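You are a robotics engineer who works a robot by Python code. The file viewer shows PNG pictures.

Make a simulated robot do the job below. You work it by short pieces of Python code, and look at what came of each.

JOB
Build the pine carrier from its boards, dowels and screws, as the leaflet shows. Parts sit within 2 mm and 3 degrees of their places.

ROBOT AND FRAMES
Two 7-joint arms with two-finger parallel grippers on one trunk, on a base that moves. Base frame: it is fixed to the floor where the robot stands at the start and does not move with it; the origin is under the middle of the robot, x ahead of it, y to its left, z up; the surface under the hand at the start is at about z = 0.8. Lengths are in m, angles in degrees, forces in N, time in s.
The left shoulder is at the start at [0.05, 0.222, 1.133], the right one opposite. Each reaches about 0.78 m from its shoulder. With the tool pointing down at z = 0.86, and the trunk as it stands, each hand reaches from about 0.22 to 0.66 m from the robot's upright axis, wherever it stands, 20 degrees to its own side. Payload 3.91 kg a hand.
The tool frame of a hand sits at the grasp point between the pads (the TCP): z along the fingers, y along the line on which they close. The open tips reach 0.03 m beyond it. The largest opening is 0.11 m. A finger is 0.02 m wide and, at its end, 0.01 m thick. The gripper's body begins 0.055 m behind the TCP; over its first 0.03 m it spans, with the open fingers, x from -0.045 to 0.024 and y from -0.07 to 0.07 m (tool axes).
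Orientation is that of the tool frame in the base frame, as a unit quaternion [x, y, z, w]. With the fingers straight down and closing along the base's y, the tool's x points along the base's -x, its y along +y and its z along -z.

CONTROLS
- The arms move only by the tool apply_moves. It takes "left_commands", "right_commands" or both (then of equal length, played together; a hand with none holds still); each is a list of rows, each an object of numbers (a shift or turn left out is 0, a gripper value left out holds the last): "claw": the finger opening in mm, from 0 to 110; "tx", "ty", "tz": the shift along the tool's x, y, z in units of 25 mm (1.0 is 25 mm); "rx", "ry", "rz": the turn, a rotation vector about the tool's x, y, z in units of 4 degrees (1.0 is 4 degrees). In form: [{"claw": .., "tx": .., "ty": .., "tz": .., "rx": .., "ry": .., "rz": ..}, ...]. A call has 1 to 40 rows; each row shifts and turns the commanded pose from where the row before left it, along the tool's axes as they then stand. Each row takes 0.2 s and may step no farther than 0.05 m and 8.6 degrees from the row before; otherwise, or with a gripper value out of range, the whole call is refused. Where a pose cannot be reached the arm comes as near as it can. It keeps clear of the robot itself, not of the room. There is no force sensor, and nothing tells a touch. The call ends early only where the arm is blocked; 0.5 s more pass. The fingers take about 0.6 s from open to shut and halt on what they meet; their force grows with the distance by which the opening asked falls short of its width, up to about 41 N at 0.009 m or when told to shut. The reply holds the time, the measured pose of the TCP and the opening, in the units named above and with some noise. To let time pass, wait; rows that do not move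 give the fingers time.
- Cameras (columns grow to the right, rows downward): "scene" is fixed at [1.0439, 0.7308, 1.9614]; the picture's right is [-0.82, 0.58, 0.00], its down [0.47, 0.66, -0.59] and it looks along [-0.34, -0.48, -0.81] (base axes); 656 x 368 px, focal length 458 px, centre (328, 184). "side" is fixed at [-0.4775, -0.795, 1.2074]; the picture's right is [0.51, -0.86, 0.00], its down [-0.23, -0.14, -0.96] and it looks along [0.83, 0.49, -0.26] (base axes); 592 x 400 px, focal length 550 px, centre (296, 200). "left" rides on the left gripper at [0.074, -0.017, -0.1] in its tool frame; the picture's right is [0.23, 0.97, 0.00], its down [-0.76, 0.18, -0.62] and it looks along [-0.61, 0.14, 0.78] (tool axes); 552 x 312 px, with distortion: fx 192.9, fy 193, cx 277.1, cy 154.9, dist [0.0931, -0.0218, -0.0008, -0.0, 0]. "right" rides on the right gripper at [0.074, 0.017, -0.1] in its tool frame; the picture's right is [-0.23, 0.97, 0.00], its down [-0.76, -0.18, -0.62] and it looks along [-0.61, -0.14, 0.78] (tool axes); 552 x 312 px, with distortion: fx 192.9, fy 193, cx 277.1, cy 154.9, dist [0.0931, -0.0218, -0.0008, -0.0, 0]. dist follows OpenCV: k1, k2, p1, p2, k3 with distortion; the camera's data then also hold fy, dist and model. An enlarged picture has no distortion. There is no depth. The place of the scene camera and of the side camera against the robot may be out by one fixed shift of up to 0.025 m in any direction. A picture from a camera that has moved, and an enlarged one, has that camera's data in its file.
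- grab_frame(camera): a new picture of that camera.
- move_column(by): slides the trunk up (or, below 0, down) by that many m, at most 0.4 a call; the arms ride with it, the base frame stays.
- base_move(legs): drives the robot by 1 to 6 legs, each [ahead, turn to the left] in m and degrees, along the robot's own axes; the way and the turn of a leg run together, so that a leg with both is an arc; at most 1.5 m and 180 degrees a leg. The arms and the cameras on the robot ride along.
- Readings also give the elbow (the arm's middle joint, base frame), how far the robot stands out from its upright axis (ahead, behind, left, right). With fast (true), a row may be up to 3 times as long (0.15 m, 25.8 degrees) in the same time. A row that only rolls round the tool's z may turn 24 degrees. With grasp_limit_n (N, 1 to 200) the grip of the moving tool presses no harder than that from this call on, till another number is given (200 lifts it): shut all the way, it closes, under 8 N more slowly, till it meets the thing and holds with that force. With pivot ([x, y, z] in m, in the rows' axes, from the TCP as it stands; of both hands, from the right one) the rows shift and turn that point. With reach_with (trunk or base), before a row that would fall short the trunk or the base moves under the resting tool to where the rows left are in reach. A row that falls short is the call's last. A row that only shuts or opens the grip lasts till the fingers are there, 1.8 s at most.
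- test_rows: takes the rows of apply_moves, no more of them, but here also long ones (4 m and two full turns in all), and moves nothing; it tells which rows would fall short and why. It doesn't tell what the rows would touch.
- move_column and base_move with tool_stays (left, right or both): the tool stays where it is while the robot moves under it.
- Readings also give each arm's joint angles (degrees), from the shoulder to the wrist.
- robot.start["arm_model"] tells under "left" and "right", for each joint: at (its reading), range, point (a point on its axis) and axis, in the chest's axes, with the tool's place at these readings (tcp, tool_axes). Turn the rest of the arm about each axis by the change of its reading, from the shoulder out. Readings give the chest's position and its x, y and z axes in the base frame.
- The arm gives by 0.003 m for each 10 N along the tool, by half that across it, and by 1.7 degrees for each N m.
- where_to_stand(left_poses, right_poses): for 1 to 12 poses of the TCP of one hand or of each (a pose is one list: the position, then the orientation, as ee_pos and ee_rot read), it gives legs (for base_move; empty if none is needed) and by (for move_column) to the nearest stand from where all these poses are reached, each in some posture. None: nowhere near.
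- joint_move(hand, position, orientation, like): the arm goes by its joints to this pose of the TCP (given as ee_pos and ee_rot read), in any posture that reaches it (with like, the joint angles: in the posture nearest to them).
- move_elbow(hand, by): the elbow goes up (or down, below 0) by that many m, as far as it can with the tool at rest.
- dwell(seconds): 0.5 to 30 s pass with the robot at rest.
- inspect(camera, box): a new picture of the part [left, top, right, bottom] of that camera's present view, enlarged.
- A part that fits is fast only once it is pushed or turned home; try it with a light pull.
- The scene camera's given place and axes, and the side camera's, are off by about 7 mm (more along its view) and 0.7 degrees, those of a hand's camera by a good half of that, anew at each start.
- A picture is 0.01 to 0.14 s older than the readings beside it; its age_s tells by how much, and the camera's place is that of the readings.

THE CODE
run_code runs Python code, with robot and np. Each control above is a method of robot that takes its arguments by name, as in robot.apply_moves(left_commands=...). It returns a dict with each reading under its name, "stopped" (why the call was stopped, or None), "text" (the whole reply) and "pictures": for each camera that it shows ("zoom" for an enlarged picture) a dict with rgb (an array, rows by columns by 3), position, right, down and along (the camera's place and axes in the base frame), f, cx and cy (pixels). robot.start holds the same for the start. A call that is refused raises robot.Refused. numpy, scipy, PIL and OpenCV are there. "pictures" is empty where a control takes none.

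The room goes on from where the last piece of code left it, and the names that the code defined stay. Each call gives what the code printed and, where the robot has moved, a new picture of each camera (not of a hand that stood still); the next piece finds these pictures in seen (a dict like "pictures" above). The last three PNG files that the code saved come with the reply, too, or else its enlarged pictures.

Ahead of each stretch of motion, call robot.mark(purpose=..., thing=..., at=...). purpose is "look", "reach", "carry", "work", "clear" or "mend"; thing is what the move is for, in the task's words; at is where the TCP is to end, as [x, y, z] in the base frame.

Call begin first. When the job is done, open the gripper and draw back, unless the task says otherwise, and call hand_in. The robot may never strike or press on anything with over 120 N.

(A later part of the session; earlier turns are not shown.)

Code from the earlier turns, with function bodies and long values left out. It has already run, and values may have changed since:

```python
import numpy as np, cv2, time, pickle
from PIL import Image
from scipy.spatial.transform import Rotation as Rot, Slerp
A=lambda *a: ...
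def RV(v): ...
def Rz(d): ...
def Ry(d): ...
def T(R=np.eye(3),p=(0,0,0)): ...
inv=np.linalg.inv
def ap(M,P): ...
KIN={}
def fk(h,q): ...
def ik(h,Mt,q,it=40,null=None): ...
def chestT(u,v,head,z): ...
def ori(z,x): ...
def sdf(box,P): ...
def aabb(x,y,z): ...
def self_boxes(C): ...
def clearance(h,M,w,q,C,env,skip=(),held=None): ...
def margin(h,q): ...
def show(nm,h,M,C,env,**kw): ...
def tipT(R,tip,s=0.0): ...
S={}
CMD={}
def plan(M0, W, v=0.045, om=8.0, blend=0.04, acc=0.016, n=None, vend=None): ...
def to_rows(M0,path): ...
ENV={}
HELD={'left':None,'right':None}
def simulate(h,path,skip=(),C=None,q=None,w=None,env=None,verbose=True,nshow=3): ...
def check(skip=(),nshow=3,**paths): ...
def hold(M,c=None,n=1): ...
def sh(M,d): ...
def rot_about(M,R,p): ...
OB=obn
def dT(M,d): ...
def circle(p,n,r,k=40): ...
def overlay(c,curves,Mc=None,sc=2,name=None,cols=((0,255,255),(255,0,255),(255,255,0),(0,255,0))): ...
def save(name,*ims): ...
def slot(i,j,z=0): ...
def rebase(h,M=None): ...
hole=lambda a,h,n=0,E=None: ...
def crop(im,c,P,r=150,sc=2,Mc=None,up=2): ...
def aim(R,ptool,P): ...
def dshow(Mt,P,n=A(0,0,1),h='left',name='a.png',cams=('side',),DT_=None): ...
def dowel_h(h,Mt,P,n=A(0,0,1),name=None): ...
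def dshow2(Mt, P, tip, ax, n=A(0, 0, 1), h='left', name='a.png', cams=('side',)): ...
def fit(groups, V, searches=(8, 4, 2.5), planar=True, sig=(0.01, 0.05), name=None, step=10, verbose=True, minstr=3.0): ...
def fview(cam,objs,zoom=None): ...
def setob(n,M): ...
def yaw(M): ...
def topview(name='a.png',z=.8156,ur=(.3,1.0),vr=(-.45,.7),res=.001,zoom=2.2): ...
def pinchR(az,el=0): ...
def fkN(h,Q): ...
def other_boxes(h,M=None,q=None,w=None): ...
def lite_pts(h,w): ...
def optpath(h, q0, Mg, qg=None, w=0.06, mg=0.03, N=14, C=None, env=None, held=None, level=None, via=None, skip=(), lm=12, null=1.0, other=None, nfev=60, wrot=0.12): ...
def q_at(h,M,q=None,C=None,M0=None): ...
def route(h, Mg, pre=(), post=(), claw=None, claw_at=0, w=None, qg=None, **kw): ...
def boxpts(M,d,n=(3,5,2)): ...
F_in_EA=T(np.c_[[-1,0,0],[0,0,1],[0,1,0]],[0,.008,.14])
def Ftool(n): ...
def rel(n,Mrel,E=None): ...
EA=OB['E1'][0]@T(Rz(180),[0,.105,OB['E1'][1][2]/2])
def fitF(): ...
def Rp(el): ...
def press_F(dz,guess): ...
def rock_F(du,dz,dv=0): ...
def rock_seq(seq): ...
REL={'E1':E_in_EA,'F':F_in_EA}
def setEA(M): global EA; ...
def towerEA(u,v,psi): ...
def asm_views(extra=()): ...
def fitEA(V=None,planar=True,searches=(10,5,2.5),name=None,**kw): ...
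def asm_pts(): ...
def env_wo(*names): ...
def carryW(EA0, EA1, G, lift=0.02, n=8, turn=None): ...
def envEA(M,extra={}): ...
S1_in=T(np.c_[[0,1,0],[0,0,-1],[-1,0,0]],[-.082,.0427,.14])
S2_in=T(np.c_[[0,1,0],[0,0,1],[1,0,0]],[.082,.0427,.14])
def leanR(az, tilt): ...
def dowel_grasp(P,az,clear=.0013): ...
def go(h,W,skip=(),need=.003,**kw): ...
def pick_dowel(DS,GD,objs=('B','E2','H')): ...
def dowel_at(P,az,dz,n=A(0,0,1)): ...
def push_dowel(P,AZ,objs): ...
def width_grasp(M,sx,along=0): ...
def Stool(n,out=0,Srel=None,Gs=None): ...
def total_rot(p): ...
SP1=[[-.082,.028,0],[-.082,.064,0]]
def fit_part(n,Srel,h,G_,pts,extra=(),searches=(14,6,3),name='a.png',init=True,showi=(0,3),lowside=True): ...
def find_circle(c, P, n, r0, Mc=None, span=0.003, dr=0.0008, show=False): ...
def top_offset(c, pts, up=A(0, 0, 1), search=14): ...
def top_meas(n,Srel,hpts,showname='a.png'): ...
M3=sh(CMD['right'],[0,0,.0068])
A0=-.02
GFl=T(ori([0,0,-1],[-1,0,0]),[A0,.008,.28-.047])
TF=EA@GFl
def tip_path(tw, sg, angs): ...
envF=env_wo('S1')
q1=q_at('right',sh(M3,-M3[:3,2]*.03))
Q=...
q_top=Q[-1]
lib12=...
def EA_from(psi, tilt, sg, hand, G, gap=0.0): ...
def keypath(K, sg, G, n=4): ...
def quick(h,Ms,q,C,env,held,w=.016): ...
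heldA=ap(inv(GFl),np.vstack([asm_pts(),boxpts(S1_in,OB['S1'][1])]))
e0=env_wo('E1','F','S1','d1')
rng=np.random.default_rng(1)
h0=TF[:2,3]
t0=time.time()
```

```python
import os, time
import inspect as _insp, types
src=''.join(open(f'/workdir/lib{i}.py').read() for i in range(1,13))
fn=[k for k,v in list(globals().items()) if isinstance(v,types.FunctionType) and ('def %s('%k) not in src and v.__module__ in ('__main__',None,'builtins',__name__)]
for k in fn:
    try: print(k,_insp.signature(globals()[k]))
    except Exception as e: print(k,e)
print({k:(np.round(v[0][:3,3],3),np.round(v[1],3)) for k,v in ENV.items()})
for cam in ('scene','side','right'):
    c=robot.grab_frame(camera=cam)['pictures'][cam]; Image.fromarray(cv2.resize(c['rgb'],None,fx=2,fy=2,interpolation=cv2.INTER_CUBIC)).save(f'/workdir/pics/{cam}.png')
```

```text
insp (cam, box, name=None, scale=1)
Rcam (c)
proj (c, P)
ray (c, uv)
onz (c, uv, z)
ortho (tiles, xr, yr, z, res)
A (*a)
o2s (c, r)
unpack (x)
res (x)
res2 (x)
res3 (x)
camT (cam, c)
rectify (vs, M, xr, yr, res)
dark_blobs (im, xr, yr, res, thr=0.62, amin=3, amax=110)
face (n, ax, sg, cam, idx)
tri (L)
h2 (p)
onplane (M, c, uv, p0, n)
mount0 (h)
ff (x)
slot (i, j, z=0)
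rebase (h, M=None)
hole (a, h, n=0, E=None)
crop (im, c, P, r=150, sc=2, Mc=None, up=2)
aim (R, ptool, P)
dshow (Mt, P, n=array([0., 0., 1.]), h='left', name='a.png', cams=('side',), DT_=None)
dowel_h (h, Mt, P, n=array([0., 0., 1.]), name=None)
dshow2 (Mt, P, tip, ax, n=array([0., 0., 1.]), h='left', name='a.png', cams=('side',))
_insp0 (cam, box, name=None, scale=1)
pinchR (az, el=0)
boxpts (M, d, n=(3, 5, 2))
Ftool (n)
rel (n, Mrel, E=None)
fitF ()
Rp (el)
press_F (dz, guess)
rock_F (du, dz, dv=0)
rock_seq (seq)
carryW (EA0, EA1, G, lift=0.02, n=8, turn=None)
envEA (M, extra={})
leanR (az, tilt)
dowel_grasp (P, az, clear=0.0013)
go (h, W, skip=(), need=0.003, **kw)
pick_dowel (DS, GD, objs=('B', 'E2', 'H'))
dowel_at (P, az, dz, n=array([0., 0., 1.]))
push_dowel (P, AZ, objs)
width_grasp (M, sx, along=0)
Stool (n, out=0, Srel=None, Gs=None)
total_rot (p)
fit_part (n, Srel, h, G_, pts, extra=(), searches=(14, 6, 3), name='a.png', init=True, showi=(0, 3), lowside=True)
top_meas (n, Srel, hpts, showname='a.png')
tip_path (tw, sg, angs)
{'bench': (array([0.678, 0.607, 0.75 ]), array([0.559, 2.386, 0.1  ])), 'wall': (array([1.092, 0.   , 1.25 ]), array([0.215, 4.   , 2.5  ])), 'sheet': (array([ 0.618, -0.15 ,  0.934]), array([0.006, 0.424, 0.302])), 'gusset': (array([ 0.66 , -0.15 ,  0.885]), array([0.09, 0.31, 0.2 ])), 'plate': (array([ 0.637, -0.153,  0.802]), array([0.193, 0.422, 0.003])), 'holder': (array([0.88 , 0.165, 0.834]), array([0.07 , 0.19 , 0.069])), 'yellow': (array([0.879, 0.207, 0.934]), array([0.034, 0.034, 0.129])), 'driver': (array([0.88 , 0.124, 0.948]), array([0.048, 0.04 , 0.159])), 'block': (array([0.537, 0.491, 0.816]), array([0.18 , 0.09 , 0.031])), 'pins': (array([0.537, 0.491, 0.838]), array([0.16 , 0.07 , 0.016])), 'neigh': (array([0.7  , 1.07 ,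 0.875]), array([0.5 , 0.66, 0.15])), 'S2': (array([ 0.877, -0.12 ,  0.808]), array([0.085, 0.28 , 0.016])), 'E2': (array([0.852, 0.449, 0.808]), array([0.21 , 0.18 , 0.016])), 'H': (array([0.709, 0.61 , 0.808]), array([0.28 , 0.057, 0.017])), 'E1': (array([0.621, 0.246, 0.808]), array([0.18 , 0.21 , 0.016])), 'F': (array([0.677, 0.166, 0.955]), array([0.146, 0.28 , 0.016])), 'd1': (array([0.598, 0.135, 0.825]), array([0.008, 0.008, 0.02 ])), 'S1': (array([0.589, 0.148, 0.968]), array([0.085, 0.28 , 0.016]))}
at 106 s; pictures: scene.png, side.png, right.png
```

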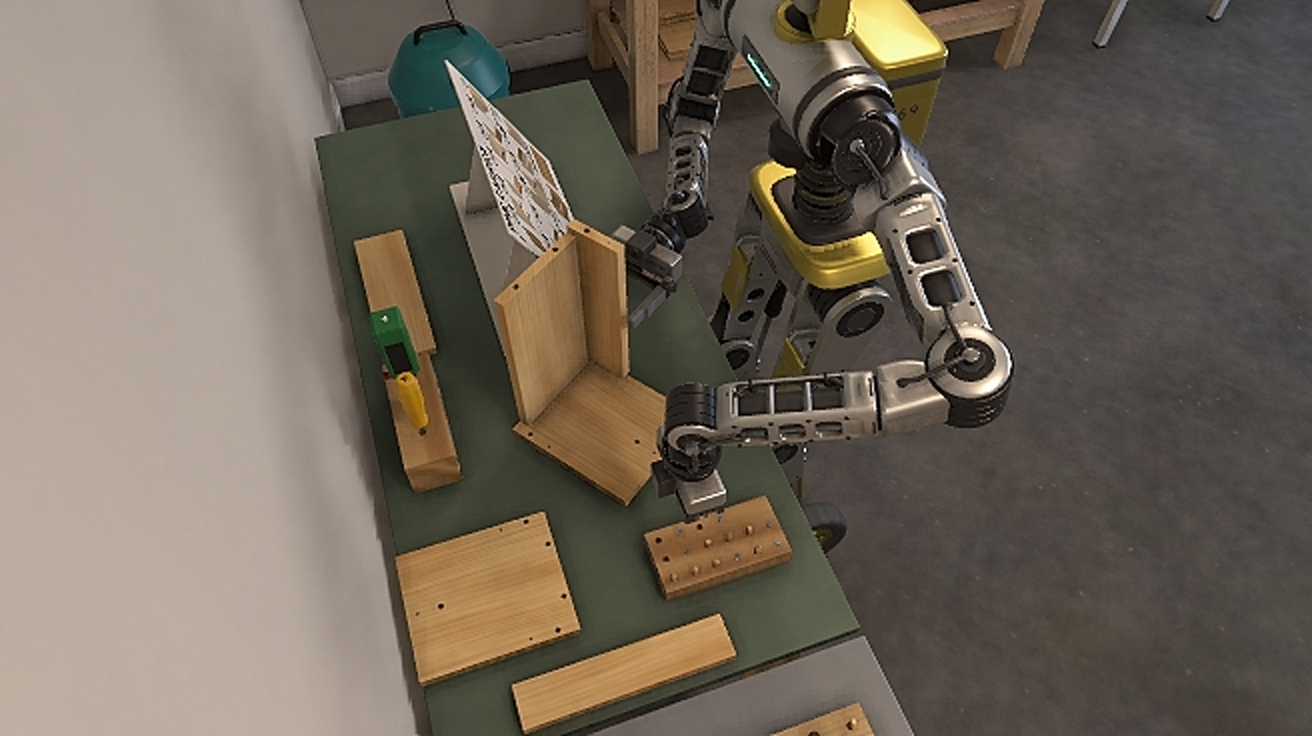

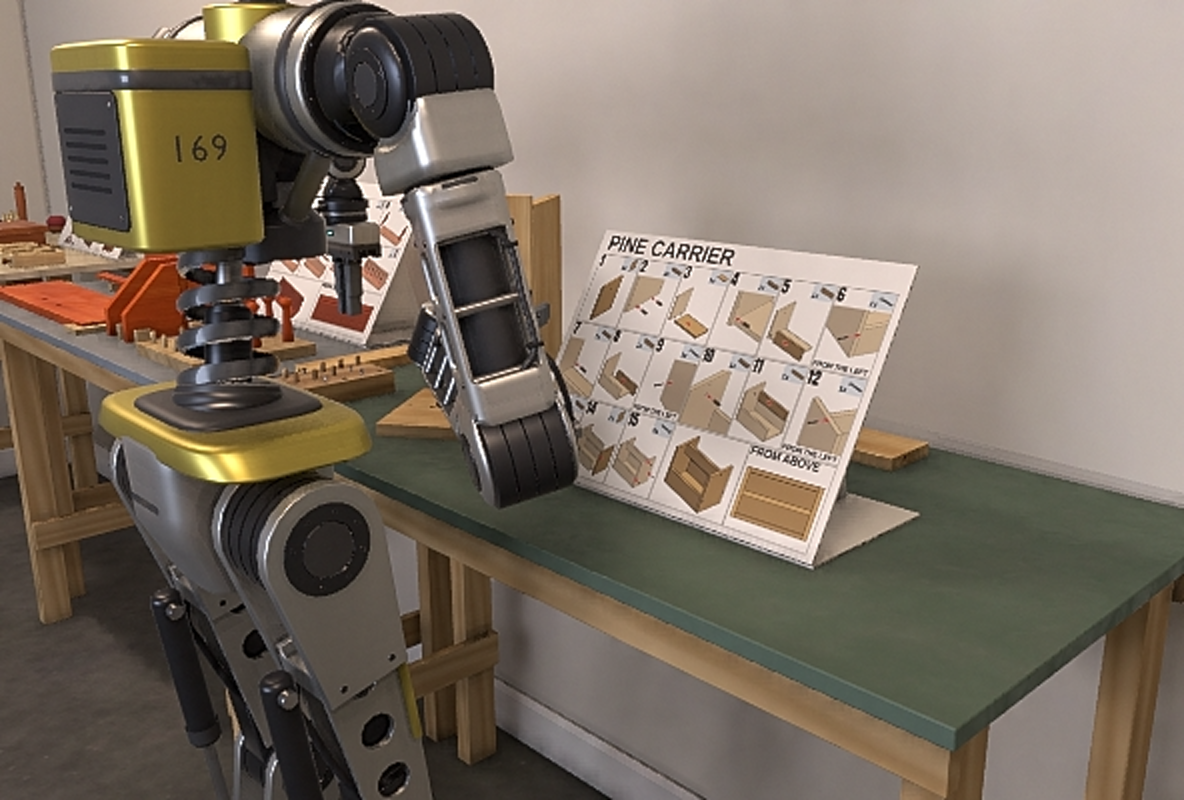

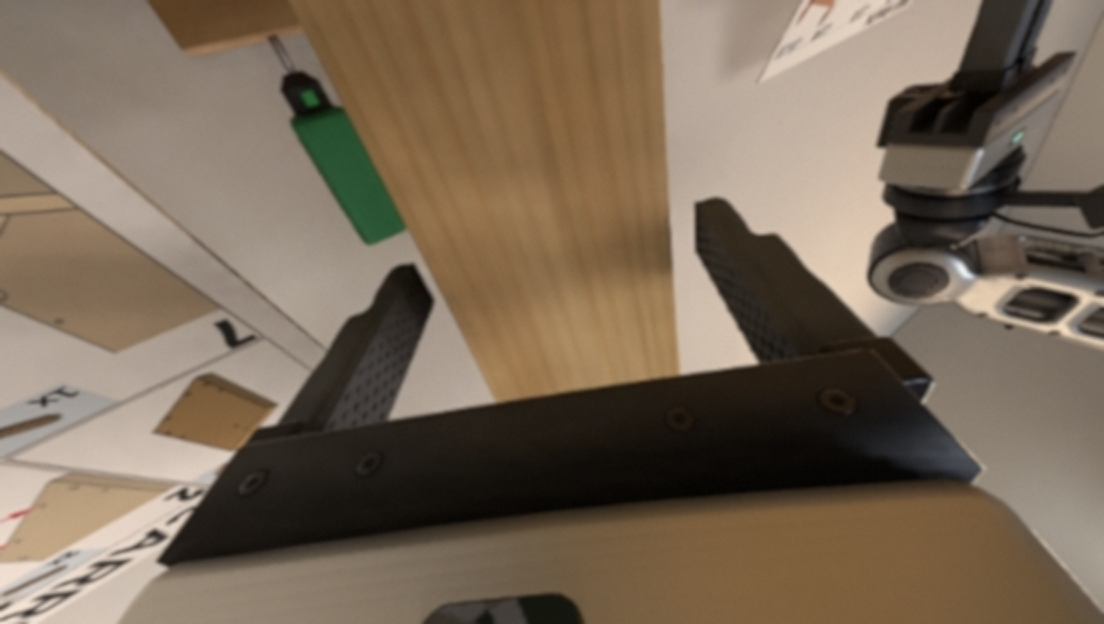

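```python
np.set_printoptions(suppress=True,linewidth=170,precision=4)
for h in KIN:
    print(h,np.degrees(KIN[h]['lim']).round().tolist())
M_,P_,Ax_=fk('right',S['rightq']); print(ap(S['C'],P_)); print(np.linalg.norm(P_[3]-P_[1]),np.linalg.norm(P_[5]-P_[3]),np.linalg.norm(M_[:3,3]-P_[5]),S['trunk'])
print(EA, S1_in, S2_in, F_in_EA, SP1, sep='\n')
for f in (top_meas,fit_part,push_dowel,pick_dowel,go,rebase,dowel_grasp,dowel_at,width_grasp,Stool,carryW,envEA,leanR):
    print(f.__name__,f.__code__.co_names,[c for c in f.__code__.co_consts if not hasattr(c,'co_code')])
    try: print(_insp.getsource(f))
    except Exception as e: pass
TP=EA@T(ori([0,0,-1],[-1,0,0]),[-.082,.038,.2473])
show('TP','right',TP,S['C'],env_wo('S1'),w=.108)
show('TP2','right',TP@T(Rz(180)),S['C'],env_wo('S1'),w=.108)
save('a.png',np.zeros((10,10,3),np.uint8))
```

```text
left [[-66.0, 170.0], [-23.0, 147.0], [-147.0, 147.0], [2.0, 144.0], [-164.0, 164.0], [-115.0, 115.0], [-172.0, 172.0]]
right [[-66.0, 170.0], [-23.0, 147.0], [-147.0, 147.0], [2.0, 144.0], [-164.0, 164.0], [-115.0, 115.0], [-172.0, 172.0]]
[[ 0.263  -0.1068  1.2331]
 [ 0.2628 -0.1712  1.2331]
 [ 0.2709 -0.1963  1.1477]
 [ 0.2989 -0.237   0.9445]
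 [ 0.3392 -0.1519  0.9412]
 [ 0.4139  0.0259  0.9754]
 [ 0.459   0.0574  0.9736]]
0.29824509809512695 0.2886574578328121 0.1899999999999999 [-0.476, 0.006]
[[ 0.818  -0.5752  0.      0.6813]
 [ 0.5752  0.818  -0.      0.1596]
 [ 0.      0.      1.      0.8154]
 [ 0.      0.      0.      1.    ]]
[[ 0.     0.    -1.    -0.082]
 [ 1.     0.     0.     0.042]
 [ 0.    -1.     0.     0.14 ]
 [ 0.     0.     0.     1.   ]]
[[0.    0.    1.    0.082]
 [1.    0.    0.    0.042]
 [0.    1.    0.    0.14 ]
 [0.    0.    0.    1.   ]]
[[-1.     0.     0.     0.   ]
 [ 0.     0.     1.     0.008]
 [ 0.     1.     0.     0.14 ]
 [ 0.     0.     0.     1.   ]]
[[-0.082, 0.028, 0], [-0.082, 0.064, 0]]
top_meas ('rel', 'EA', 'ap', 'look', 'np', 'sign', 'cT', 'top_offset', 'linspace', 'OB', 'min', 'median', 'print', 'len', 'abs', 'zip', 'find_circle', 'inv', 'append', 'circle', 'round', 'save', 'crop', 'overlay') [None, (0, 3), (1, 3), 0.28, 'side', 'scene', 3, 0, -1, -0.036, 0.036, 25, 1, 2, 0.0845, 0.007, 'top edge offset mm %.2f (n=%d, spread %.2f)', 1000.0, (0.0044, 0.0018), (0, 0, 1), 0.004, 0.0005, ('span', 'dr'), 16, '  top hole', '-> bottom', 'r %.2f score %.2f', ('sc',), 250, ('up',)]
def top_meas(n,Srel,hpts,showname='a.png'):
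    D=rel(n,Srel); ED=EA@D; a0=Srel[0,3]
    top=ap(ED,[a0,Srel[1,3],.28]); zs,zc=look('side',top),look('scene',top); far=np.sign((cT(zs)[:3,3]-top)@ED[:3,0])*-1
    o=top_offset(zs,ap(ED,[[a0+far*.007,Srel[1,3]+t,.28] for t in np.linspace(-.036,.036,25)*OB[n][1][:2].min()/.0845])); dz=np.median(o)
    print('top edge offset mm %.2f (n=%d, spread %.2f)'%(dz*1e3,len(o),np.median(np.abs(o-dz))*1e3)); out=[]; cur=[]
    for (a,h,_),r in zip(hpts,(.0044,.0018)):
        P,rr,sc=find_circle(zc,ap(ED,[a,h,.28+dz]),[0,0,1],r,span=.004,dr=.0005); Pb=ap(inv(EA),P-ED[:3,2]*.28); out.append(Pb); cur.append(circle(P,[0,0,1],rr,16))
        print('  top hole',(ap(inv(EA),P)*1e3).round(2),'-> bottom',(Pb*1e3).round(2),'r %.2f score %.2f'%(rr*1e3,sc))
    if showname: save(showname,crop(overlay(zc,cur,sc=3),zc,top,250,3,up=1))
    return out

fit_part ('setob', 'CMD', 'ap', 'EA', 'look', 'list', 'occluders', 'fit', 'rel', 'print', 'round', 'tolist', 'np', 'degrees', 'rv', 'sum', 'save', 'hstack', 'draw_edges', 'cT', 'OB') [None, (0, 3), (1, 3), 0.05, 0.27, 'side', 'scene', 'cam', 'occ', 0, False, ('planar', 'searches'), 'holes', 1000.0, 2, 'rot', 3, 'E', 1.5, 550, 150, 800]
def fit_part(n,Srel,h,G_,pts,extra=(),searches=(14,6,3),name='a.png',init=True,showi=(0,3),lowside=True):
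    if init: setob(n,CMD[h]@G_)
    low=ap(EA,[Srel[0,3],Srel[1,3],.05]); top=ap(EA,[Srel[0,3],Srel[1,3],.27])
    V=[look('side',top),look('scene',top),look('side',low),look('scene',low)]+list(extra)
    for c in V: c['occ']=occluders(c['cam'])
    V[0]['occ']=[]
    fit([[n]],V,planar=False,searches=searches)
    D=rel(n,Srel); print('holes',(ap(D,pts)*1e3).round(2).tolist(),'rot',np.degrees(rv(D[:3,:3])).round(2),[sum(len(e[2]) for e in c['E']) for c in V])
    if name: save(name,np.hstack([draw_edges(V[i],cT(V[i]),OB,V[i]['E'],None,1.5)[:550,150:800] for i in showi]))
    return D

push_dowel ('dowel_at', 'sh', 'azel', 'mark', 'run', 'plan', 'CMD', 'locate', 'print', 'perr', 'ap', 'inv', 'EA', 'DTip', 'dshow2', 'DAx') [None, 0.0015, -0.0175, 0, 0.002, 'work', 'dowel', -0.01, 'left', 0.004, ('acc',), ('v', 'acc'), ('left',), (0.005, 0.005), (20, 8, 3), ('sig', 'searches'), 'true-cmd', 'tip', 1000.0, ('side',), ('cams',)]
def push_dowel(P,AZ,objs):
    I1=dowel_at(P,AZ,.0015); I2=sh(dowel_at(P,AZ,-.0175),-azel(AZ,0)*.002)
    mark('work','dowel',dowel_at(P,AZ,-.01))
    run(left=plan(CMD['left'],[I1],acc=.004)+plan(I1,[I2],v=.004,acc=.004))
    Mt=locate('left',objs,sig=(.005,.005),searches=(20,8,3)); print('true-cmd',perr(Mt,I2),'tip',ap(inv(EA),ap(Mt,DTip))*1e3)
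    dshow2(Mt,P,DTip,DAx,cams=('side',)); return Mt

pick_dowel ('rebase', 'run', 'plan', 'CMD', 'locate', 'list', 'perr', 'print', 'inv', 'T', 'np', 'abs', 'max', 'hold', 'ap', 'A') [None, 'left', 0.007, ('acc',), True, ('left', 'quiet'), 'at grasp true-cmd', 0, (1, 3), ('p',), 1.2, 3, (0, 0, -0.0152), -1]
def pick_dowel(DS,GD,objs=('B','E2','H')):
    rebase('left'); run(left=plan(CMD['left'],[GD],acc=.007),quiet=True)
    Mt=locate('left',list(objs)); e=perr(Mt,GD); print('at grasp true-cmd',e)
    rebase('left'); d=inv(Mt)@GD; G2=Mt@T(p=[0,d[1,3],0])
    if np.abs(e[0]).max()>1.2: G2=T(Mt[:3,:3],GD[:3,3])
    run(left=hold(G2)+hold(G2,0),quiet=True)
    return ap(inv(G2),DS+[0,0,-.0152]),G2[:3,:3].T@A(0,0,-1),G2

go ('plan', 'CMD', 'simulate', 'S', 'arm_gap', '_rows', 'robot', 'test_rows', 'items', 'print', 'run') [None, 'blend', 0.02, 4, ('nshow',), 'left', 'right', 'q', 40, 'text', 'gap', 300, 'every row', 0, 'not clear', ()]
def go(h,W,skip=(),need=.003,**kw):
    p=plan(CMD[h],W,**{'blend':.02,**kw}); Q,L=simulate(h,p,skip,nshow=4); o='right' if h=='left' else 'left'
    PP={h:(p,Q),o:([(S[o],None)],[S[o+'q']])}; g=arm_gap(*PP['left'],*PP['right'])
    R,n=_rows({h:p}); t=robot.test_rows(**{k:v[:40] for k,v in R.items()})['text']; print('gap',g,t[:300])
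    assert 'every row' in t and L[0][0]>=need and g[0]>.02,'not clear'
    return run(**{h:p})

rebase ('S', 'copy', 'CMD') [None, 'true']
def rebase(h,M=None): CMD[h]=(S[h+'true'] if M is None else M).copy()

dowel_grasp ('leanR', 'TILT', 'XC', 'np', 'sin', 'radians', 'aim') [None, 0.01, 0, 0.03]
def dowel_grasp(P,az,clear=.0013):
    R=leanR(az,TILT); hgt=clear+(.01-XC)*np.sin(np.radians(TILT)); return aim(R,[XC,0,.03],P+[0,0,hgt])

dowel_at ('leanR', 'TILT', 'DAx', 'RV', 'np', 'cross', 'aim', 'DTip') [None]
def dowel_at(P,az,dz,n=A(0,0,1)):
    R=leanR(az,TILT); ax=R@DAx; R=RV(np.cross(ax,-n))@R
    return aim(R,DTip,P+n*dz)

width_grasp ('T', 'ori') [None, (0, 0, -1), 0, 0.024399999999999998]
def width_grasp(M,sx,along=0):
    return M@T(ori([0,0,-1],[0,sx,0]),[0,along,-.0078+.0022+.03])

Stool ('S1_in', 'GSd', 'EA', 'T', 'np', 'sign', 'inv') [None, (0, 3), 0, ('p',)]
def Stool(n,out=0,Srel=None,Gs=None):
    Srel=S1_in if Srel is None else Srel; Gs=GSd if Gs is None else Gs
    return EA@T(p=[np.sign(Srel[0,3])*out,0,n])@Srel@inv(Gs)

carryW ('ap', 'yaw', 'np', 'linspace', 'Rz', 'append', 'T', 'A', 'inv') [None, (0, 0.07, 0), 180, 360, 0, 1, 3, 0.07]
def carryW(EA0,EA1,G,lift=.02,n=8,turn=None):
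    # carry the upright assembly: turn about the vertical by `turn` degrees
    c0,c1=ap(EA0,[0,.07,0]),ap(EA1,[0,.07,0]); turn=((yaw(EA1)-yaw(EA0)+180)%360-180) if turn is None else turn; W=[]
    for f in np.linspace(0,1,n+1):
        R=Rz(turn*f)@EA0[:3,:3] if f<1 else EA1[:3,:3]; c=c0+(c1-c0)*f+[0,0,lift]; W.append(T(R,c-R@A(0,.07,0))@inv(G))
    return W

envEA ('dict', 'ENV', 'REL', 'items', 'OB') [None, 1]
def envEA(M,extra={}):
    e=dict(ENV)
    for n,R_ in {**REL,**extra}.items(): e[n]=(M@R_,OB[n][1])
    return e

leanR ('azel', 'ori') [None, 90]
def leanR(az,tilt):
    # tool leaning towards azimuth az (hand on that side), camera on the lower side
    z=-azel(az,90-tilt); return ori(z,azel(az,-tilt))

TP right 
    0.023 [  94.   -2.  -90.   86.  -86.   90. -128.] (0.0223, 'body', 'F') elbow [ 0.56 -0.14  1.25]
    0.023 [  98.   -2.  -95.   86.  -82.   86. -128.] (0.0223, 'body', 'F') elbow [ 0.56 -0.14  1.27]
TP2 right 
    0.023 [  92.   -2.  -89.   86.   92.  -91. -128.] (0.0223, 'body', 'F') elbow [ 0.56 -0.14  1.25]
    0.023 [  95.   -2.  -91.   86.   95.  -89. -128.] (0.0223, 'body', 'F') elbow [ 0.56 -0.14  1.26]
at 106 s; pictures: a.png
```

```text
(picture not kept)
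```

```python
src13='''
def ikN(h,Mt,Q,it=6,avoid=0.0):
    # batch IK; Mt (N,4,4) in the chest frame
    lim=KIN[h]['lim']; Q=Q.copy(); mid=lim.mean(1)
    for n in range(it):
        R,t,P,Ax=fkN(h,Q); e=np.c_[Mt[:,:3,3]-t,Rot.from_matrix(Mt[:,:3,:3]@R.transpose(0,2,1)).as_rotvec()*.25]; en=np.linalg.norm(e,axis=1)
        J=np.concatenate([np.cross(Ax,t[:,None]-P),Ax*.25],2).transpose(0,2,1)
        JJ=J@J.transpose(0,2,1)+np.eye(6)*(2e-5+.05*en**2)[:,None,None]; g=0
        if avoid and n<it-2:
            m=np.radians(25); g=avoid*(np.maximum(m-(Q-lim[:,0]),0)-np.maximum(m-(lim[:,1]-Q),0)); e=e-np.einsum('nij,nj->ni',J,g)
        dq=np.einsum('nji,nj->ni',J,np.linalg.solve(JJ,e[...,None])[...,0])+g; dq*=np.minimum(1,.4/(np.abs(dq).max(1)+1e-9))[:,None]
        Q=np.clip(Q+dq,lim[:,0],lim[:,1])
    R,t,P,Ax=fkN(h,Q); e=np.c_[Mt[:,:3,3]-t,Rot.from_matrix(Mt[:,:3,:3]@R.transpose(0,2,1)).as_rotvec()*.25]
    return Q,np.linalg.norm(e,axis=1),P
def apN(M,P): return np.einsum('nij,kj->nki',M[:,:3,:3],P)+M[:,None,:3,3] if P.ndim==2 else np.einsum('nij,nkj->nki',M[:,:3,:3],P)+M[:,None,:3,3]
def sdfN(boxes,X): return np.min([sdf(b,X.reshape(-1,3)) for b in boxes],0).reshape(X.shape[:2])
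AR=A([.055,.055,.065,.047,.047,.047,.047,.052])
def armN(P): return np.stack([P[:,1]+(P[:,3]-P[:,1])*f for f in (.5,.75,1)]+[P[:,3]+(P[:,5]-P[:,3])*f for f in (.2,.4,.6,.8,1)],1)
def TN(R,p):
    M=np.tile(np.eye(4),(len(R),1,1)); M[:,:3,:3]=R; M[:,:3,3]=p; return M
def RN(ax,d): return Rot.from_rotvec(np.outer(np.radians(d),ax)).as_matrix()
def chestN(u,v,head,z): R=RN([0,0,1],head); return TN(R,np.c_[u+0*head,v+0*head,z+0*head]+R[:,:,0]*.05)
def marginN(h,Q): lim=KIN[h]['lim']; return np.degrees(np.minimum(Q-lim[:,0],lim[:,1]-Q))
SB0=self_boxes(np.eye(4))
def scoreN(h,M,C,Q,env,w=.016,held=None,it=5,avoid=.5,own=None):
    # clearance (m) and joint margin (deg) of tool poses M; held: bench points that move along; own: (EA poses, boxes in EA)
    Ci=inv(C); Q,e,P=ikN(h,Ci@M,Q,it,avoid); hp,hr=lite_pts(h,w); X=np.concatenate([apN(M,hp),apN(C,armN(P))],1); r=np.r_[hr,AR]; nh=len(hp)
    d=(sdfN(list(env.values()),X)-r).min(1); ds=sdfN(list(SB0.values()),apN(Ci,X))-r+.008; ds[:,nh:nh+2]=9; d=np.minimum(d,ds.min(1))
    if held is not None:
        d=np.minimum(d,sdfN([b for k,b in env.items() if k!='bench'],held).min(1)); d=np.minimum(d,sdfN(list(SB0.values()),apN(Ci,held)).min(1))
    if own is not None: d=np.minimum(d,(sdfN(own[1],apN(inv(own[0]),X[:,nh:]))-AR).min(1))
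    mg=marginN(h,Q).min(1); mg[e>.002]=-50*np.minimum(e[e>.002]*20,5)
    return Q,d,mg
'''
open('/workdir/lib13.py','w').write(src13); exec(src13)
print(S['C'],chestN(.213,.052,A([-.2]),1.235))
REL['S1']=S1_in
APT=np.vstack([boxpts(REL[n],OB[n][1],(3,4,2)) for n in REL]); OWN=[(REL[n],OB[n][1]) for n in REL]; REL.pop('S1')
envF=env_wo('E1','F','S1','d1'); envF['bench']=aabb((.398,.957),(-.586,1.8),(.70,.7998))
def graspN(ag,beta,sx,depth=.028):
    # pinch on the floor's free end; tool z = -cos b n + sin b a
    b=np.radians(beta); z=np.c_[np.sin(b),0*b,-np.cos(b)]; x=np.c_[np.cos(b),0*b,np.sin(b)]*sx[:,None]; R=np.stack([x,np.cross(z,x),z],2)
    low=np.where(beta*sx>0,.047,.027); ng=.28+.004-.055*np.cos(b)+np.abs(np.sin(b))*low
    return TN(R,np.c_[ag,0*b+.008,ng])
def tipN(pe,psi,tilt,sg=1):
    # pe: (u,v) of the edge's point at h=0
    R=RN([0,0,1],psi+180)@RN([0,1,0],sg*tilt); return TN(R,np.c_[pe,0*psi+.7998]-R@A(sg*.09,0,-.0156))
def eval1(X,carry=True,ret=False):
    ag,beta,sx,pu,pv,psi,head,cz,bu=X.T; sx=np.sign(sx); G=graspN(ag,beta,sx); N=len(X); C=chestN(bu,.052,head,cz)
    q0=np.radians([95,-8,-97,65,98,-86,38]); Q=np.tile(q0,(N,1)); Q[sx>0,6]=np.radians(-142); D=np.full(N,9.); MG=np.full(N,99.); log=[]
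    E1_=tipN(np.c_[pu,pv],psi,0*psi); c0=ap(EA,[0,.07,0]); c1=apN(E1_,A([[0,.07,0]]))[:,0]; C0=chestN(.213,.052,0*head,1.235)
    for i,f in enumerate(np.linspace(0,1,7)):
        R=RN([0,0,1],215.1+(psi-215.1)*f+180); E=TN(R,c0+(c1-c0)*f+[0,0,.01]-R@A(0,.07,0)); Cf=chestN(.213+(bu-.213)*f,.052,head*f,1.235+(cz-1.235)*f*0)
        Q,d,mg=scoreN('right',E@G,Cf,Q,envF,held=apN(E,APT),own=(E,OWN),it=14 if i==0 else 6); log.append((d,mg,Q))
        if carry: D=np.minimum(D,d); MG=np.minimum(MG,mg)
    for t in np.linspace(0,90,7):
        E=tipN(np.c_[pu,pv],psi,0*psi+t); Cf=chestN(bu,.052,head,1.235+(cz-1.235)*t/90); Q,d,mg=scoreN('right',E@G,Cf,Q,envF,held=apN(E,APT),own=(E,OWN),it=6); D=np.minimum(D,d); MG=np.minimum(MG,mg); log.append((d,mg,Q))
    sup=np.minimum(apN(E,A([[.09,.0,0]]))[:,0,0]-.39,.05)
    sc=np.minimum(np.minimum(D,MG/600),sup+.02)
    return (sc,D,MG,log) if ret else sc
def cem(f,lo,hi,n=1500,its=7,seed=0,el=60):
    rng=np.random.default_rng(seed); lo,hi=A(lo),A(hi); X=rng.uniform(lo,hi,(n*2,len(lo)))
    for i in range(its):
        s=f(X); o=np.argsort(-s)[:el]; Xe=X[o]; cov=np.cov(Xe.T)+np.diag(((hi-lo)*.01)**2+1e-14)
        if i<its-1: X=np.vstack([Xe,np.clip(Xe[rng.integers(0,el//2,n)]+rng.multivariate_normal(0*lo,cov*.6,n),lo,hi)])
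    return Xe[0],s[o[0]]
t0=time.time()
for sx in (-1,1):
  for hd in (0,30):
    x,s=cem(eval1,[-.03,0,sx,.40,.05,60,0,1.235,.213],[.055,40,sx,.62,.35,150,hd,1.235,.213],n=500,its=6)
    sc,D,MG,log=eval1(x[None],ret=True); print(sx,hd,x.round(3),'%.3f'%s,D,MG,time.time()-t0)
save('a.png',np.zeros((10,10,3),np.uint8))
```

```text
[[ 1.      0.0038  0.      0.2136]
 [-0.0038  1.      0.      0.0511]
 [ 0.      0.      1.      1.2331]
 [ 0.      0.      0.      1.    ]] [[[ 1.      0.0035  0.      0.263 ]
  [-0.0035  1.      0.      0.0518]
  [ 0.      0.      1.      1.235 ]
  [ 0.      0.      0.      1.    ]]]
-1 0 [ 0.037 36.444 -1.     0.61   0.05  82.096  0.     1.235  0.213] -0.027 [-0.0272] [-10.3408] 29.769636631011963
-1 30 [  0.016  40.     -1.      0.62    0.145 130.859  25.642   1.235   0.213] 0.006 [0.006] [3.8499] 59.44398474693298
1 0 [-0.016  0.607  1.     0.565  0.143 76.558  0.     1.235  0.213] 0.001 [0.001] [0.6849] 90.29564666748047
1 30 [ -0.013  31.365   1.      0.554   0.159 145.453  30.      1.235   0.213] 0.009 [0.0091] [10.1763] 121.35669183731079
at 106 s; pictures: a.png
```

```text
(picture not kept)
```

```python
def chestN(u,v,head,z): R=RN([0,0,1],head); return TN(R,np.c_[u+0*head,v+0*head,z+0*head])
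print(os.cpu_count())
t0=time.time()
for sx in (-1,1):
  for hd in (0,30):
    x,s=cem(eval1,[-.03,0,sx,.40,.05,60,0,1.235,.213],[.055,40,sx,.62,.35,150,hd,1.235,.213],n=400,its=6,el=40)
    sc,D,MG,log=eval1(x[None],ret=True); print(sx,hd,x.round(3),'%.3f'%s,D,MG,time.time()-t0)
    print('   ',[(round(l[0][0]*1e3),round(l[1][0])) for l in log]); print('   ',[np.degrees(log[i][2][0]).round() for i in (0,6,13)])
save('a.png',np.zeros((10,10,3),np.uint8))
```

```text
2
-1 0 [ 0.032 33.243 -1.     0.579  0.054 80.796  0.     1.235  0.213] -0.009 [-0.0089] [-4.3951] 22.564377784729004
    [(46, 24), (45, 24), (38, 21), (11, 17), (7, 12), (-2, 7), (7, -2), (0, -4), (0, -3), (0, 3), (0, 2), (-3, 11), (-1, 20), (-9, 0)]
    [array([  99.,    1., -100.,   84.,   73.,  -60.,   56.]), array([ 112.,  -22., -118.,   63.,  122., -103.,  172.]), array([  59.,   74., -109.,   95.,  164.,  -40.,   54.])]
-1 30 [ -0.025  34.656  -1.      0.595   0.141 133.199  25.236   1.235   0.213] -0.002 [-0.0018] [7.3753] 45.907718896865845
    [(46, 31), (64, 30), (54, 27), (30, 21), (19, 17), (31, 13), (30, 7), (30, 7), (38, 15), (2, 29), (5, 29), (11, 31), (-2, 24), (2, 15)]
    [array([ 102.,    8., -102.,  102.,   67.,  -61.,   68.]), array([ 116.,  -14., -112.,   89.,  109.,  -98.,  165.]), array([  68.,   39., -100.,   24.,  149., -100.,   49.])]
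1 0 [-0.02   0.     1.     0.55   0.133 72.777  0.     1.235  0.213] 0.004 [0.0047] [2.3302] 68.80085802078247
    [(46, 16), (45, 19), (31, 19), (41, 16), (29, 12), (47, 7), (23, 2), (22, 2), (22, 26), (19, 22), (17, 6), (15, 3), (13, 15), (5, 24)]
    [array([  95.,   -7.,  -95.,   66.,   97.,  -87., -143.]), array([ 96., -21., -96.,  62.,  99., -86.,  10.]), array([  54.,   66., -123.,  106.,   37.,   52.,    1.])]
1 30 [ 0.055 33.733  1.     0.479  0.076 91.273  1.305  1.235  0.213] 0.002 [0.0019] [1.869] 92.63269591331482
    [(46, 21), (56, 22), (44, 21), (32, 18), (14, 13), (11, 8), (15, 4), (15, 4), (11, 27), (7, 10), (4, 2), (2, 7), (3, 21), (3, 2)]
    [array([  99.,   -2.,  -98.,   77.,   74.,  -60., -129.]), array([ 117.,  -19., -107.,   90.,  123., -100.,    8.]), array([  58.,   74., -115.,   96.,  162.,  -42., -134.])]
at 106 s; pictures: a.png
```

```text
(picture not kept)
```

```python
def eval2(X,carry=True,ret=False,br=1):
    ag,beta,sx,pu,pv,psi,head,cz,bu,bv=X.T; sx=np.sign(sx); G=graspN(ag,beta,sx); N=len(X)
    q0=np.radians([94,-2,-90,86,-86,90,-128]); Q=np.tile(q0,(N,1)); Q[sx>0,6]=np.radians(52); D=np.full(N,9.); MG=np.full(N,99.); log=[]
    E1_=tipN(np.c_[pu,pv],psi,0*psi); c0=ap(EA,[0,.07,0]); c1=apN(E1_,A([[0,.07,0]]))[:,0]
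    for i,f in enumerate(np.linspace(0,1,5)):
        R=RN([0,0,1],215.1+(psi-215.1)*f+180); E=TN(R,c0+(c1-c0)*f+[0,0,.01]-R@A(0,.07,0)); Cf=chestN(.213+(bu-.213)*f,.052+(bv-.052)*f,head*f,1.235)
        Q,d,mg=scoreN('right',E@G,Cf,Q,envF,held=apN(E,APT),own=(E,OWN),it=12 if i==0 else 6); log.append((d,mg,Q))
        if carry: D=np.minimum(D,d); MG=np.minimum(MG,mg)
    for t in np.linspace(0,90,5)[1:]:
        E=tipN(np.c_[pu,pv],psi,0*psi+t); Cf=chestN(bu,bv,head,1.235+(cz-1.235)*t/90); Q,d,mg=scoreN('right',E@G,Cf,Q,envF,held=apN(E,APT),own=(E,OWN),it=6); D=np.minimum(D,d); MG=np.minimum(MG,mg); log.append((d,mg,Q))
    sup=np.minimum(apN(E,A([[.09,.0,0]]))[:,0,0]-.39,.05)
    sc=np.minimum(np.minimum(D,MG/600),sup+.02)
    return (sc,D,MG,log) if ret else sc
t0=time.time()
for hd,bv in ((0,.052),(30,.052),(20,.25)):
    x,s=cem(eval2,[-.03,-20,-1,.40,.05,50,0,1.235,.213,.052],[.055,40,-1,.7,.35,130,hd,1.235,.213,bv],n=500,its=8,el=40)
    sc,D,MG,log=eval2(x[None],ret=True); print(hd,x.round(3),'%.3f'%s,D,MG,time.time()-t0)
    print('   ',[(round(l[0][0]*1e3),round(l[1][0])) for l in log]); print('   ',[np.degrees(log[i][2][0]).round() for i in (0,4,8)])
save('a.png',np.zeros((10,10,3),np.uint8))
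```

```text
0 [-0.03  -5.72  -1.     0.525  0.11  84.954  0.     1.235  0.213  0.052] 0.014 [0.0136] [8.2894] 21.495076179504395
    [(46, 14), (32, 20), (42, 19), (30, 15), (34, 9), (30, 26), (24, 8), (19, 19), (14, 27)]
    [array([  95.,   -9.,  -94.,   62.,  -80.,   93., -144.]), array([100., -14., -97.,  81., -80.,  77.,   9.]), array([  25.,   66.,  -78.,   92.,    3.,   66., -145.])]
30 [-0.027 -5.34  -1.     0.529  0.114 83.565  0.855  1.235  0.213  0.052] 0.012 [0.0124] [7.3648] 43.842467308044434
    [(46, 14), (30, 20), (43, 19), (32, 15), (33, 9), (29, 25), (23, 7), (18, 18), (12, 25)]
    [array([  94.,   -9.,  -94.,   61.,  -81.,   92., -145.]), array([100., -14., -97.,  80., -80.,  77.,  10.]), array([  22.,   67.,  -76.,   93.,    4.,   64., -147.])]
20 [-0.03  17.453 -1.     0.513  0.103 87.866  0.     1.235  0.213  0.242] 0.019 [0.019] [11.1165] 66.36422944068909
    [(46, 27), (38, 28), (42, 20), (27, 19), (38, 21), (33, 11), (27, 11), (23, 34), (19, 19)]
    [array([  94.,    4.,  -92.,   89., -100.,   77., -128.]), array([ 105.,    8., -101.,  110.,  -75.,   94.,   11.]), array([  73.,   78., -128.,   71.,   -1.,   84., -143.])]
at 106 s; pictures: a.png
```

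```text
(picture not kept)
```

```python
def eval3(X,ret=False,nt=7):
    ag,beta,pu,pv,psi,head,cz,bu,bv=X.T; G=graspN(ag,beta,-np.ones(len(X))); N=len(X)
    Q=np.tile(np.radians([100,-14,-97,81,-80,77,9]),(N,1)); D=np.full(N,9.); MG=np.full(N,99.); log=[]
    for i,t in enumerate(np.linspace(0,90,nt)):
        E=tipN(np.c_[pu,pv],psi,0*psi+t); Cf=chestN(bu,bv,head,cz); Q,d,mg=scoreN('right',E@G,Cf,Q,envF,held=apN(E,APT),own=(E,OWN),it=10 if i==0 else 7,avoid=.8); D=np.minimum(D,d); MG=np.minimum(MG,mg); log.append((d,mg,Q))
    sup=np.minimum(apN(E,A([[.09,.0,0]]))[:,0,0]-.39,.05)
    sc=np.minimum(np.minimum(D,MG/600),sup+.02)
    return (sc,D,MG,log) if ret else sc
t0=time.time()
for lo,hi in (([-.04,-15,.40,.0,60,0,1.235,.213,.052],[.055,35,.6,.25,120,0,1.235,.213,.052]),([-.04,-15,.40,.0,60,0,1.12,.213,.052],[.055,35,.6,.25,120,0,1.235,.213,.052]),([-.04,-15,.40,.0,60,-20,1.235,.1,.052],[.055,35,.6,.25,120,25,1.235,.28,.052])):
    x,s=cem(eval3,lo,hi,n=500,its=9,el=40)
    sc,D,MG,log=eval3(x[None],ret=True); print(x.round(3),'%.3f'%s,D,MG,time.time()-t0)
    for l in log: print('   ',round(l[0][0]*1e3),round(l[1][0]),np.degrees(l[2][0]).round())
save('a.png',np.zeros((10,10,3),np.uint8))
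```

```text
[ -0.04  -15.      0.525   0.132  84.57    0.      1.235   0.213   0.052] 0.014 [0.0141] [8.4537] 21.321923971176147
    54 8 [ 96. -15. -94.  81. -86.  71.  11.]
    52 31 [ 95.   8. -92. 108. -95.  59.  18.]
    48 17 [  89.   31.  -92.  127. -103.   45.   16.]
    44 8 [ 81.  55. -97. 136. -97.  24.  -8.]
    38 13 [ 47.  71. -76. 131. -39.  23. -85.]
    27 30 [  17.   71.  -59.  114.   -9.   45. -128.]
    14 31 [  10.   59.  -59.   90.   -2.   72. -141.]
[ -0.04  -11.583   0.523   0.12   85.318   0.      1.235   0.213   0.052] 0.014 [0.0142] [8.4443] 42.002187967300415
    45 9 [ 96. -14. -94.  81. -85.  74.  10.]
    43 31 [ 95.   8. -92. 108. -93.  62.  17.]
    39 17 [  90.   32.  -91.  127. -100.   48.   13.]
    35 8 [ 80.  56. -94. 136. -93.  29. -11.]
    32 13 [ 54.  73. -82. 131. -42.  25. -81.]
    27 29 [  26.   74.  -68.  115.   -8.   44. -127.]
    14 30 [  17.   63.  -67.   90.    1.   70. -142.]
[ -0.036 -11.424   0.483   0.114  88.029   7.915   1.235   0.101   0.052] 0.033 [0.0332] [19.6334] 64.16767287254333
    49 20 [ 96.  -3. -96.  78. -83.  73.   1.]
    46 41 [ 95.  20. -93. 103. -87.  61.   3.]
    42 25 [ 89.  43. -90. 119. -88.  48.  -5.]
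    39 20 [ 76.  64. -87. 124. -72.  34. -35.]
    36 26 [ 51.  75. -75. 118. -30.  34. -90.]
    34 42 [  31.   74.  -68.  102.   -3.   53. -126.]
    33 33 [  24.   61.  -69.   77.    5.   78. -139.]
at 106 s; pictures: a.png
```

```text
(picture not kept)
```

```python
def tipE(pu,pv,psi,t,sg=1): return tipN(A([[pu,pv]]),A([psi]),A([t]),sg)[0]
GT=graspN(A([-.04]),A([-12.]),A([-1.]))[0]; print(GT)
for pu,pv,psi in ((.523,.12,85),(.51,.12,85),(.505,.115,88),(.515,.125,88)):
    q=np.radians([96,-14,-94,81,-85,74,10]); out=[]
    for t in np.linspace(0,90,19):
        E=tipE(pu,pv,psi,t); M=E@GT; q,e=ik('right',inv(S['C'])@M,q); c=clearance('right',M,.016,q,S['C'],envF,(('held','bench'),),ap(inv(GT),APT)); mg=margin('right',q)
        if t%15==0: out.append((int(t),round(e*1e3,1),int(mg.min()),int(mg.argmin()+1),(round(c[0][0]*1e3),)+c[0][1:],(round(c[1][0]*1e3),)+c[1][1:]))
    print(pu,pv,psi,np.degrees(q).round()); [print('   ',o) for o in out]
ES=tipE(.515,.12,86,90); envS=envEA(ES,{'S1':S1_in}); envS.pop('d1'); envS.update(other_boxes('left',ES@GT,q,.016))
scr=ap(ES,[-.082,.064,-.0156]); nS=ES[:3,2]; print('screw',scr,nS)
for xd in ([-1,0,0],[0,0,1]):
    show('screw','left',tipT(ori(nS,xd),scr-nS*.015),S['C'],envS,w=.008,k=3)
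for gam in (20,30,40):
    R=leanR(180,gam); Gd=T(R,[.88,.124,.99]); show('driver %d'%gam,'left',Gd,S['C'],{k:v for k,v in envS.items() if k!='driver'},w=.06)
    Rd=ori(nS,[-1,0,0])@ori([0,0,-1],[-1,0,0]).T@R; show('  drive','left',T(Rd,scr-nS*.17),S['C'],envS,w=.04)
save('a.png',np.zeros((10,10,3),np.uint8))
```

```text
[[-0.9781  0.     -0.2079 -0.04  ]
 [ 0.      1.     -0.      0.008 ]
 [ 0.2079 -0.     -0.9781  0.24  ]
 [ 0.      0.      0.      1.    ]]
0.523 0.12 85 [  16.   63.  -65.   91.    0.   70. -142.]
    (0, np.float64(0.0), 8, 2, (44, 'held', 'plate'), (61, 'held', 'sheet'))
    (15, np.float64(0.0), 31, 2, (41, 'held', 'plate'), (58, 'held', 'sheet'))
    (30, np.float64(0.0), 16, 4, (37, 'held', 'plate'), (54, 'held', 'sheet'))
    (45, np.float64(0.0), 8, 4, (34, 'held', 'plate'), (48, 'held', 'sheet'))
    (60, np.float64(0.0), 12, 4, (31, 'held', 'plate'), (40, 'held', 'sheet'))
    (75, np.float64(0.0), 28, 4, (28, 'held', 'sheet'), (29, 'held', 'plate'))
    (90, np.float64(0.0), 30, 7, (13, 'body', 'sheet'), (17, 'held', 'plate'))
0.51 0.12 85 [  17.   64.  -69.   93.    2.   70. -145.]
    (0, np.float64(0.0), 8, 2, (44, 'held', 'plate'), (57, 'held', 'sheet'))
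    (15, np.float64(0.0), 30, 2, (41, 'held', 'plate'), (53, 'held', 'sheet'))
    (30, np.float64(0.0), 14, 4, (37, 'held', 'plate'), (50, 'held', 'sheet'))
    (45, np.float64(0.0), 5, 4, (34, 'held', 'plate'), (48, 'held', 'sheet'))
    (60, np.float64(0.0), 10, 4, (31, 'held', 'plate'), (46, 'held', 'sheet'))
    (75, np.float64(0.0), 26, 4, (29, 'held', 'plate'), (40, 'held', 'sheet'))
    (90, np.float64(0.0), 26, 7, (25, 'body', 'sheet'), (27, 'held', 'plate'))
0.505 0.115 88 [  20.   63.  -70.   90.   -0.   73. -142.]
    (0, np.float64(0.0), 9, 2, (50, 'held', 'plate'), (54, 'held', 'sheet'))
    (15, np.float64(0.0), 31, 2, (47, 'held', 'plate'), (50, 'held', 'sheet'))
    (30, np.float64(0.0), 14, 4, (43, 'held', 'plate'), (47, 'held', 'sheet'))
    (45, np.float64(0.0), 6, 4, (39, 'held', 'plate'), (45, 'held', 'sheet'))
    (60, np.float64(0.0), 12, 4, (36, 'held', 'plate'), (43, 'held', 'sheet'))
    (75, np.float64(0.0), 29, 4, (35, 'held', 'plate'), (39, 'held', 'sheet'))
    (90, np.float64(0.0), 30, 7, (13, 'body', 'sheet'), (27, 'held', 'plate'))
0.515 0.125 88 [  17.   61.  -64.   89.   -3.   72. -138.]
    (0, np.float64(0.0), 7, 2, (60, 'held', 'plate'), (64, 'held', 'E2'))
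    (15, np.float64(0.0), 29, 2, (57, 'held', 'plate'), (63, 'held', 'sheet'))
    (30, np.float64(0.0), 17, 4, (53, 'held', 'plate'), (60, 'held', 'sheet'))
    (45, np.float64(0.0), 9, 4, (49, 'held', 'plate'), (52, 'held', 'sheet'))
    (60, np.float64(0.0), 14, 4, (43, 'held', 'sheet'), (46, 'held', 'plate'))
    (75, np.float64(0.0), 30, 4, (31, 'held', 'sheet'), (43, 'held', 'plate'))
    (90, np.float64(0.0), 33, 7, (4, 'body', 'sheet'), (19, 'held', 'plate'))
screw [0.5788 0.1155 0.9718] [-0.0698 -0.9976  0.    ]
screw left 
    0.050 [  67.   55. -111.   94.   11.   56.  132.] (0.1, 'body', 'E1') elbow [0.43 0.51 1.15]
    0.050 [  67.   55. -112.   94.   12.   56.  132.] (0.1, 'body', 'E1') elbow [0.43 0.51 1.15]
    0.050 [  68.   55. -113.   94.   13.   56.  132.] (0.1, 'body', 'E1') elbow [0.44 0.5  1.16]
screw left 
    0.050 [  27.   52.  -55.   94.  -27.   60. -109.] (0.1, 'body', 'E1') elbow [0.36 0.5  1.06]
    0.050 [  43.   56.  -78.   94.  -11.   56. -121.] (0.1, 'body', 'E1') elbow [0.39 0.51 1.1 ]
    0.050 [  48.   57.  -85.   94.   -6.   56. -124.] (0.1, 'body', 'E1') elbow [0.4  0.51 1.11]
driver 20 left 
    0.043 [  86.    1.  -99.   32.  -96.   65. -145.] (0.0427, 'body', 'yellow') elbow [0.56 0.26 1.21]
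    0.043 [  86.    1. -101.   32.  -94.   64. -145.] (0.0427, 'body', 'yellow') elbow [0.56 0.26 1.21]
  drive left 
    0.050 [  56.   74. -102.   95.   17.   59.  127.] (0.0738, 'wrist', 'pins') elbow [0.35 0.55 1.17]
    0.050 [  60.   73. -106.   95.   19.   59.  126.] (0.0738, 'wrist', 'pins') elbow [0.35 0.55 1.18]
driver 30 left 
    0.041 [  86.    9. -101.   50. -109.   58. -129.] (0.0408, 'body', 'yellow') elbow [0.56 0.3  1.21]
    0.041 [  87.    9. -103.   50.   73.  -57.   51.] (0.0408, 'body', 'yellow') elbow [0.56 0.3  1.21]
  drive left 
    0.050 [ 47.  77. -94. 102.  26.  50. 118.] (0.0738, 'wrist', 'pins') elbow [0.33 0.56 1.17]
    0.050 [  53.   77. -101.  102.   29.   51.  116.] (0.0738, 'wrist', 'pins') elbow [0.33 0.56 1.18]
driver 40 left 
    0.028 [ 83.  13. -98.  61.  52. -55.  63.] (0.0273, 'cam', 'E1') elbow [0.56 0.32 1.19]
    0.028 [ 72.  13. -77.  61.  39. -63.  55.] (0.0273, 'cam', 'E1') elbow [0.55 0.32 1.15]
  drive left 
    0.050 [-21.  29.  12. 108. 121. -55.   1.] (0.0749, 'wrist', 'pins') elbow [0.19 0.42 0.98]
    0.050 [-18.  18.  19. 108. 110. -66.   7.] (0.0749, 'wrist', 'pins') elbow [0.2  0.37 0.96]
at 106 s; pictures: a.png
```

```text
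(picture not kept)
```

```python
for pu,pv,psi in ((.525,.125,80),(.522,.12,82),(.53,.13,78)):
    q=np.radians([96,-14,-94,81,-85,74,10]); out=[]
    for t in np.linspace(0,90,19):
        E=tipE(pu,pv,psi,t); M=E@GT; q,e=ik('right',inv(S['C'])@M,q); c=clearance('right',M,.016,q,S['C'],envF,(('held','bench'),),ap(inv(GT),APT)); mg=margin('right',q)
        if t%45==0: out.append((int(t),int(mg.min()),int(mg.argmin()+1),(round(c[0][0]*1e3),)+c[0][1:],(round(c[1][0]*1e3),)+c[1][1:]))
    print(pu,pv,psi,np.degrees(q).round(),out)
TIP1=(.522,.12,82); ET=tipE(*TIP1,0)
TPL=EA@T(ori([0,0,-1],[-1,0,0]),[-.082,.036,.2473])
show('TPL','left',TPL,S['C'],env_wo('S1'),w=.11,k=3)
GL=T(ori([0,0,-1],[-1,0,0]),[-.02,.008,.233]); show('end','left',ET@GL,S['C'],envF,k=3)
# right hand standby: beside the floor's free edge of the turned frame
RSB=ET@T(p=[.235,0,.03])@GT; print(RSB[:3,3]); show('RSB','right',RSB,S['C'],ENV,k=3,w=.04)
save('a.png',np.zeros((10,10,3),np.uint8))
```

```text
0.525 0.125 80 [   8.   65.  -62.   97.    3.   65. -148.] [(0, 7, 2, (30, 'held', 'plate'), (62, 'held', 'sheet')), (45, 4, 4, (21, 'held', 'plate'), (51, 'held', 'sheet')), (90, 23, 7, (15, 'held', 'plate'), (22, 'held', 'sheet'))]
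0.522 0.12 82 [  13.   65.  -67.   95.    4.   68. -147.] [(0, 8, 2, (33, 'held', 'plate'), (59, 'held', 'sheet')), (45, 5, 4, (23, 'held', 'plate'), (51, 'held', 'sheet')), (90, 24, 7, (17, 'held', 'plate'), (21, 'held', 'sheet'))]
0.53 0.13 78 [  65.   59. -139.   99. -140.  -74.    1.] [(0, 6, 2, (28, 'held', 'plate'), (66, 'held', 'sheet')), (45, 3, 4, (19, 'held', 'plate'), (49, 'held', 'sheet')), (90, 7, 3, (13, 'held', 'plate'), (21, 'held', 'sheet'))]
TPL left 
    0.023 [ 111.   31. -110.  113.  -77.   75.  -67.] (0.0223, 'body', 'F') elbow [0.51 0.41 1.32]
    0.023 [ 117.   29. -116.  113.  107.  -70.  111.] (0.0223, 'body', 'F') elbow [0.51 0.4  1.35]
    0.023 [ 112.   31. -111.  113.  104.  -74.  112.] (0.0223, 'body', 'F') elbow [0.51 0.41 1.33]
end left 
    0.028 [ 128.   45. -132.  130.  -77.   64.  155.] (0.1537, 'body', 'chest') elbow [0.45 0.47 1.36]
    0.028 [ 120.   49. -122.  130.  -80.   71.  156.] (0.1537, 'body', 'chest') elbow [0.45 0.49 1.33]
    0.028 [ 117.   50. -119.  130.  -81.   73.  156.] (0.1537, 'body', 'chest') elbow [0.45 0.49 1.32]
[0.5153 0.0149 1.0854]
RSB right 
    0.031 [100.  32. -92. 129. -84.  76.  15.] (0.1001, 'body', 'S1') elbow [ 0.52 -0.31  1.28]
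    0.031 [105.  32. -96. 129. -82.  72.  14.] (0.1001, 'body', 'S1') elbow [ 0.52 -0.31  1.3 ]
    0.031 [ 121.   28. -112.  129.  -74.   57.   11.] (0.1001, 'body', 'S1') elbow [ 0.5  -0.3   1.37]
at 106 s; pictures: a.png
```

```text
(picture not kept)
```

```python
TIP1=(.52,.12,85); ET=tipE(*TIP1,0)
RSB=T((ET@GT)[:3,:3],[.55,-.10,1.075])
R1=CMD['right']@T(p=[0,0,-.04])
WR=route('right',RSB,pre=[R1],claw=45,claw_at=4,qg=[100,45,-92,125,-84,70,15],w=.104,other={})
pR=plan(CMD['right'],WR,blend=.02); QR,_=simulate('right',pR)
print([np.degrees(q).round() for q in QR[::3]])
PL=sh(TPL,[0,0,.088])
WL=route('left',PL,claw=110,claw_at=3,qg=[112,31,-111,105,104,-84,112],other=other_boxes('left',RSB,QR[-1],.045))
pL=plan(CMD['left'],WL,blend=.02); print(len(pL),len(pR))
k=max(0,len(pR)-len(pL)+1); pL=hold(CMD['left'],None,k)+pL if k else pL
check(left=pL,right=pR)
# the whole later way of the right hand, in the robot's own test
seq=[ET@GT]+[tipE(*TIP1,t)@GT for t in range(10,91,10)]
rows=to_rows(CMD['right'],pR[::1]+[(m,None) for m in seq]); print(len(rows))
print(robot.test_rows(right_commands=rows[:40])['text'])
save('a.png',np.zeros((10,10,3),np.uint8))
```

```text
optpath right costs [0.036] len 0.24 q end [ 75.  54. -67. 129. -88.  92. -11.]
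right 30 rows; ik err 0.0 mm; limit margin (15, 4, 29); q end [ 75.  54. -67. 129. -88.  92. -11.] clear [(6, 'tip', 'S1', 0), (20, 'tip', 'F', 0), (29, 'fore', 'pelvis', 1)]
[array([  3.,  18., -65., 115., -61., -35.,  69.]), array([  6.,  31., -67., 122., -64., -27.,  65.]), array([ 17.,  42., -70., 124., -64., -14.,  59.]), array([ 27.,  50., -71., 125., -66.,   1.,  55.]), array([ 35.,  55., -68., 126., -69.,  18.,  48.]), array([ 43.,  57., -66., 125., -70.,  36.,  38.]), array([ 51.,  57., -65., 124., -72.,  52.,  28.]), array([ 59.,  56., -64., 123., -75.,  67.,  17.]), array([ 66.,  55., -65., 125., -79.,  79.,   6.]), array([ 73.,  54., -66., 128., -85.,  89.,  -7.])]
optpath left costs [0.026] len 0.42 q end [  96.   32.  -76.  110.  101. -104.  115.]
14 30
left 31 rows; ik err 0.0 mm; limit margin (4, 6, 30); q end [  89.   30.  -68.  110.   97. -111.  116.] clear [(14, 'tip', 'S1', 30), (32, 'tip', 'F', 30), (74, 'tip', 'pins', 0)]
right 30 rows; ik err 0.0 mm; limit margin (15, 4, 29); q end [ 75.  54. -67. 129. -88.  92. -11.] clear [(6, 'tip', 'S1', 0), (20, 'tip', 'F', 0), (29, 'fore', 'pelvis', 1)]
arm gap (0.098, 'cam', 'cam', 30)
test_rows: every row is in reach 
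40
every row is in reach
at 106 s; pictures: scene, side, a.png
```

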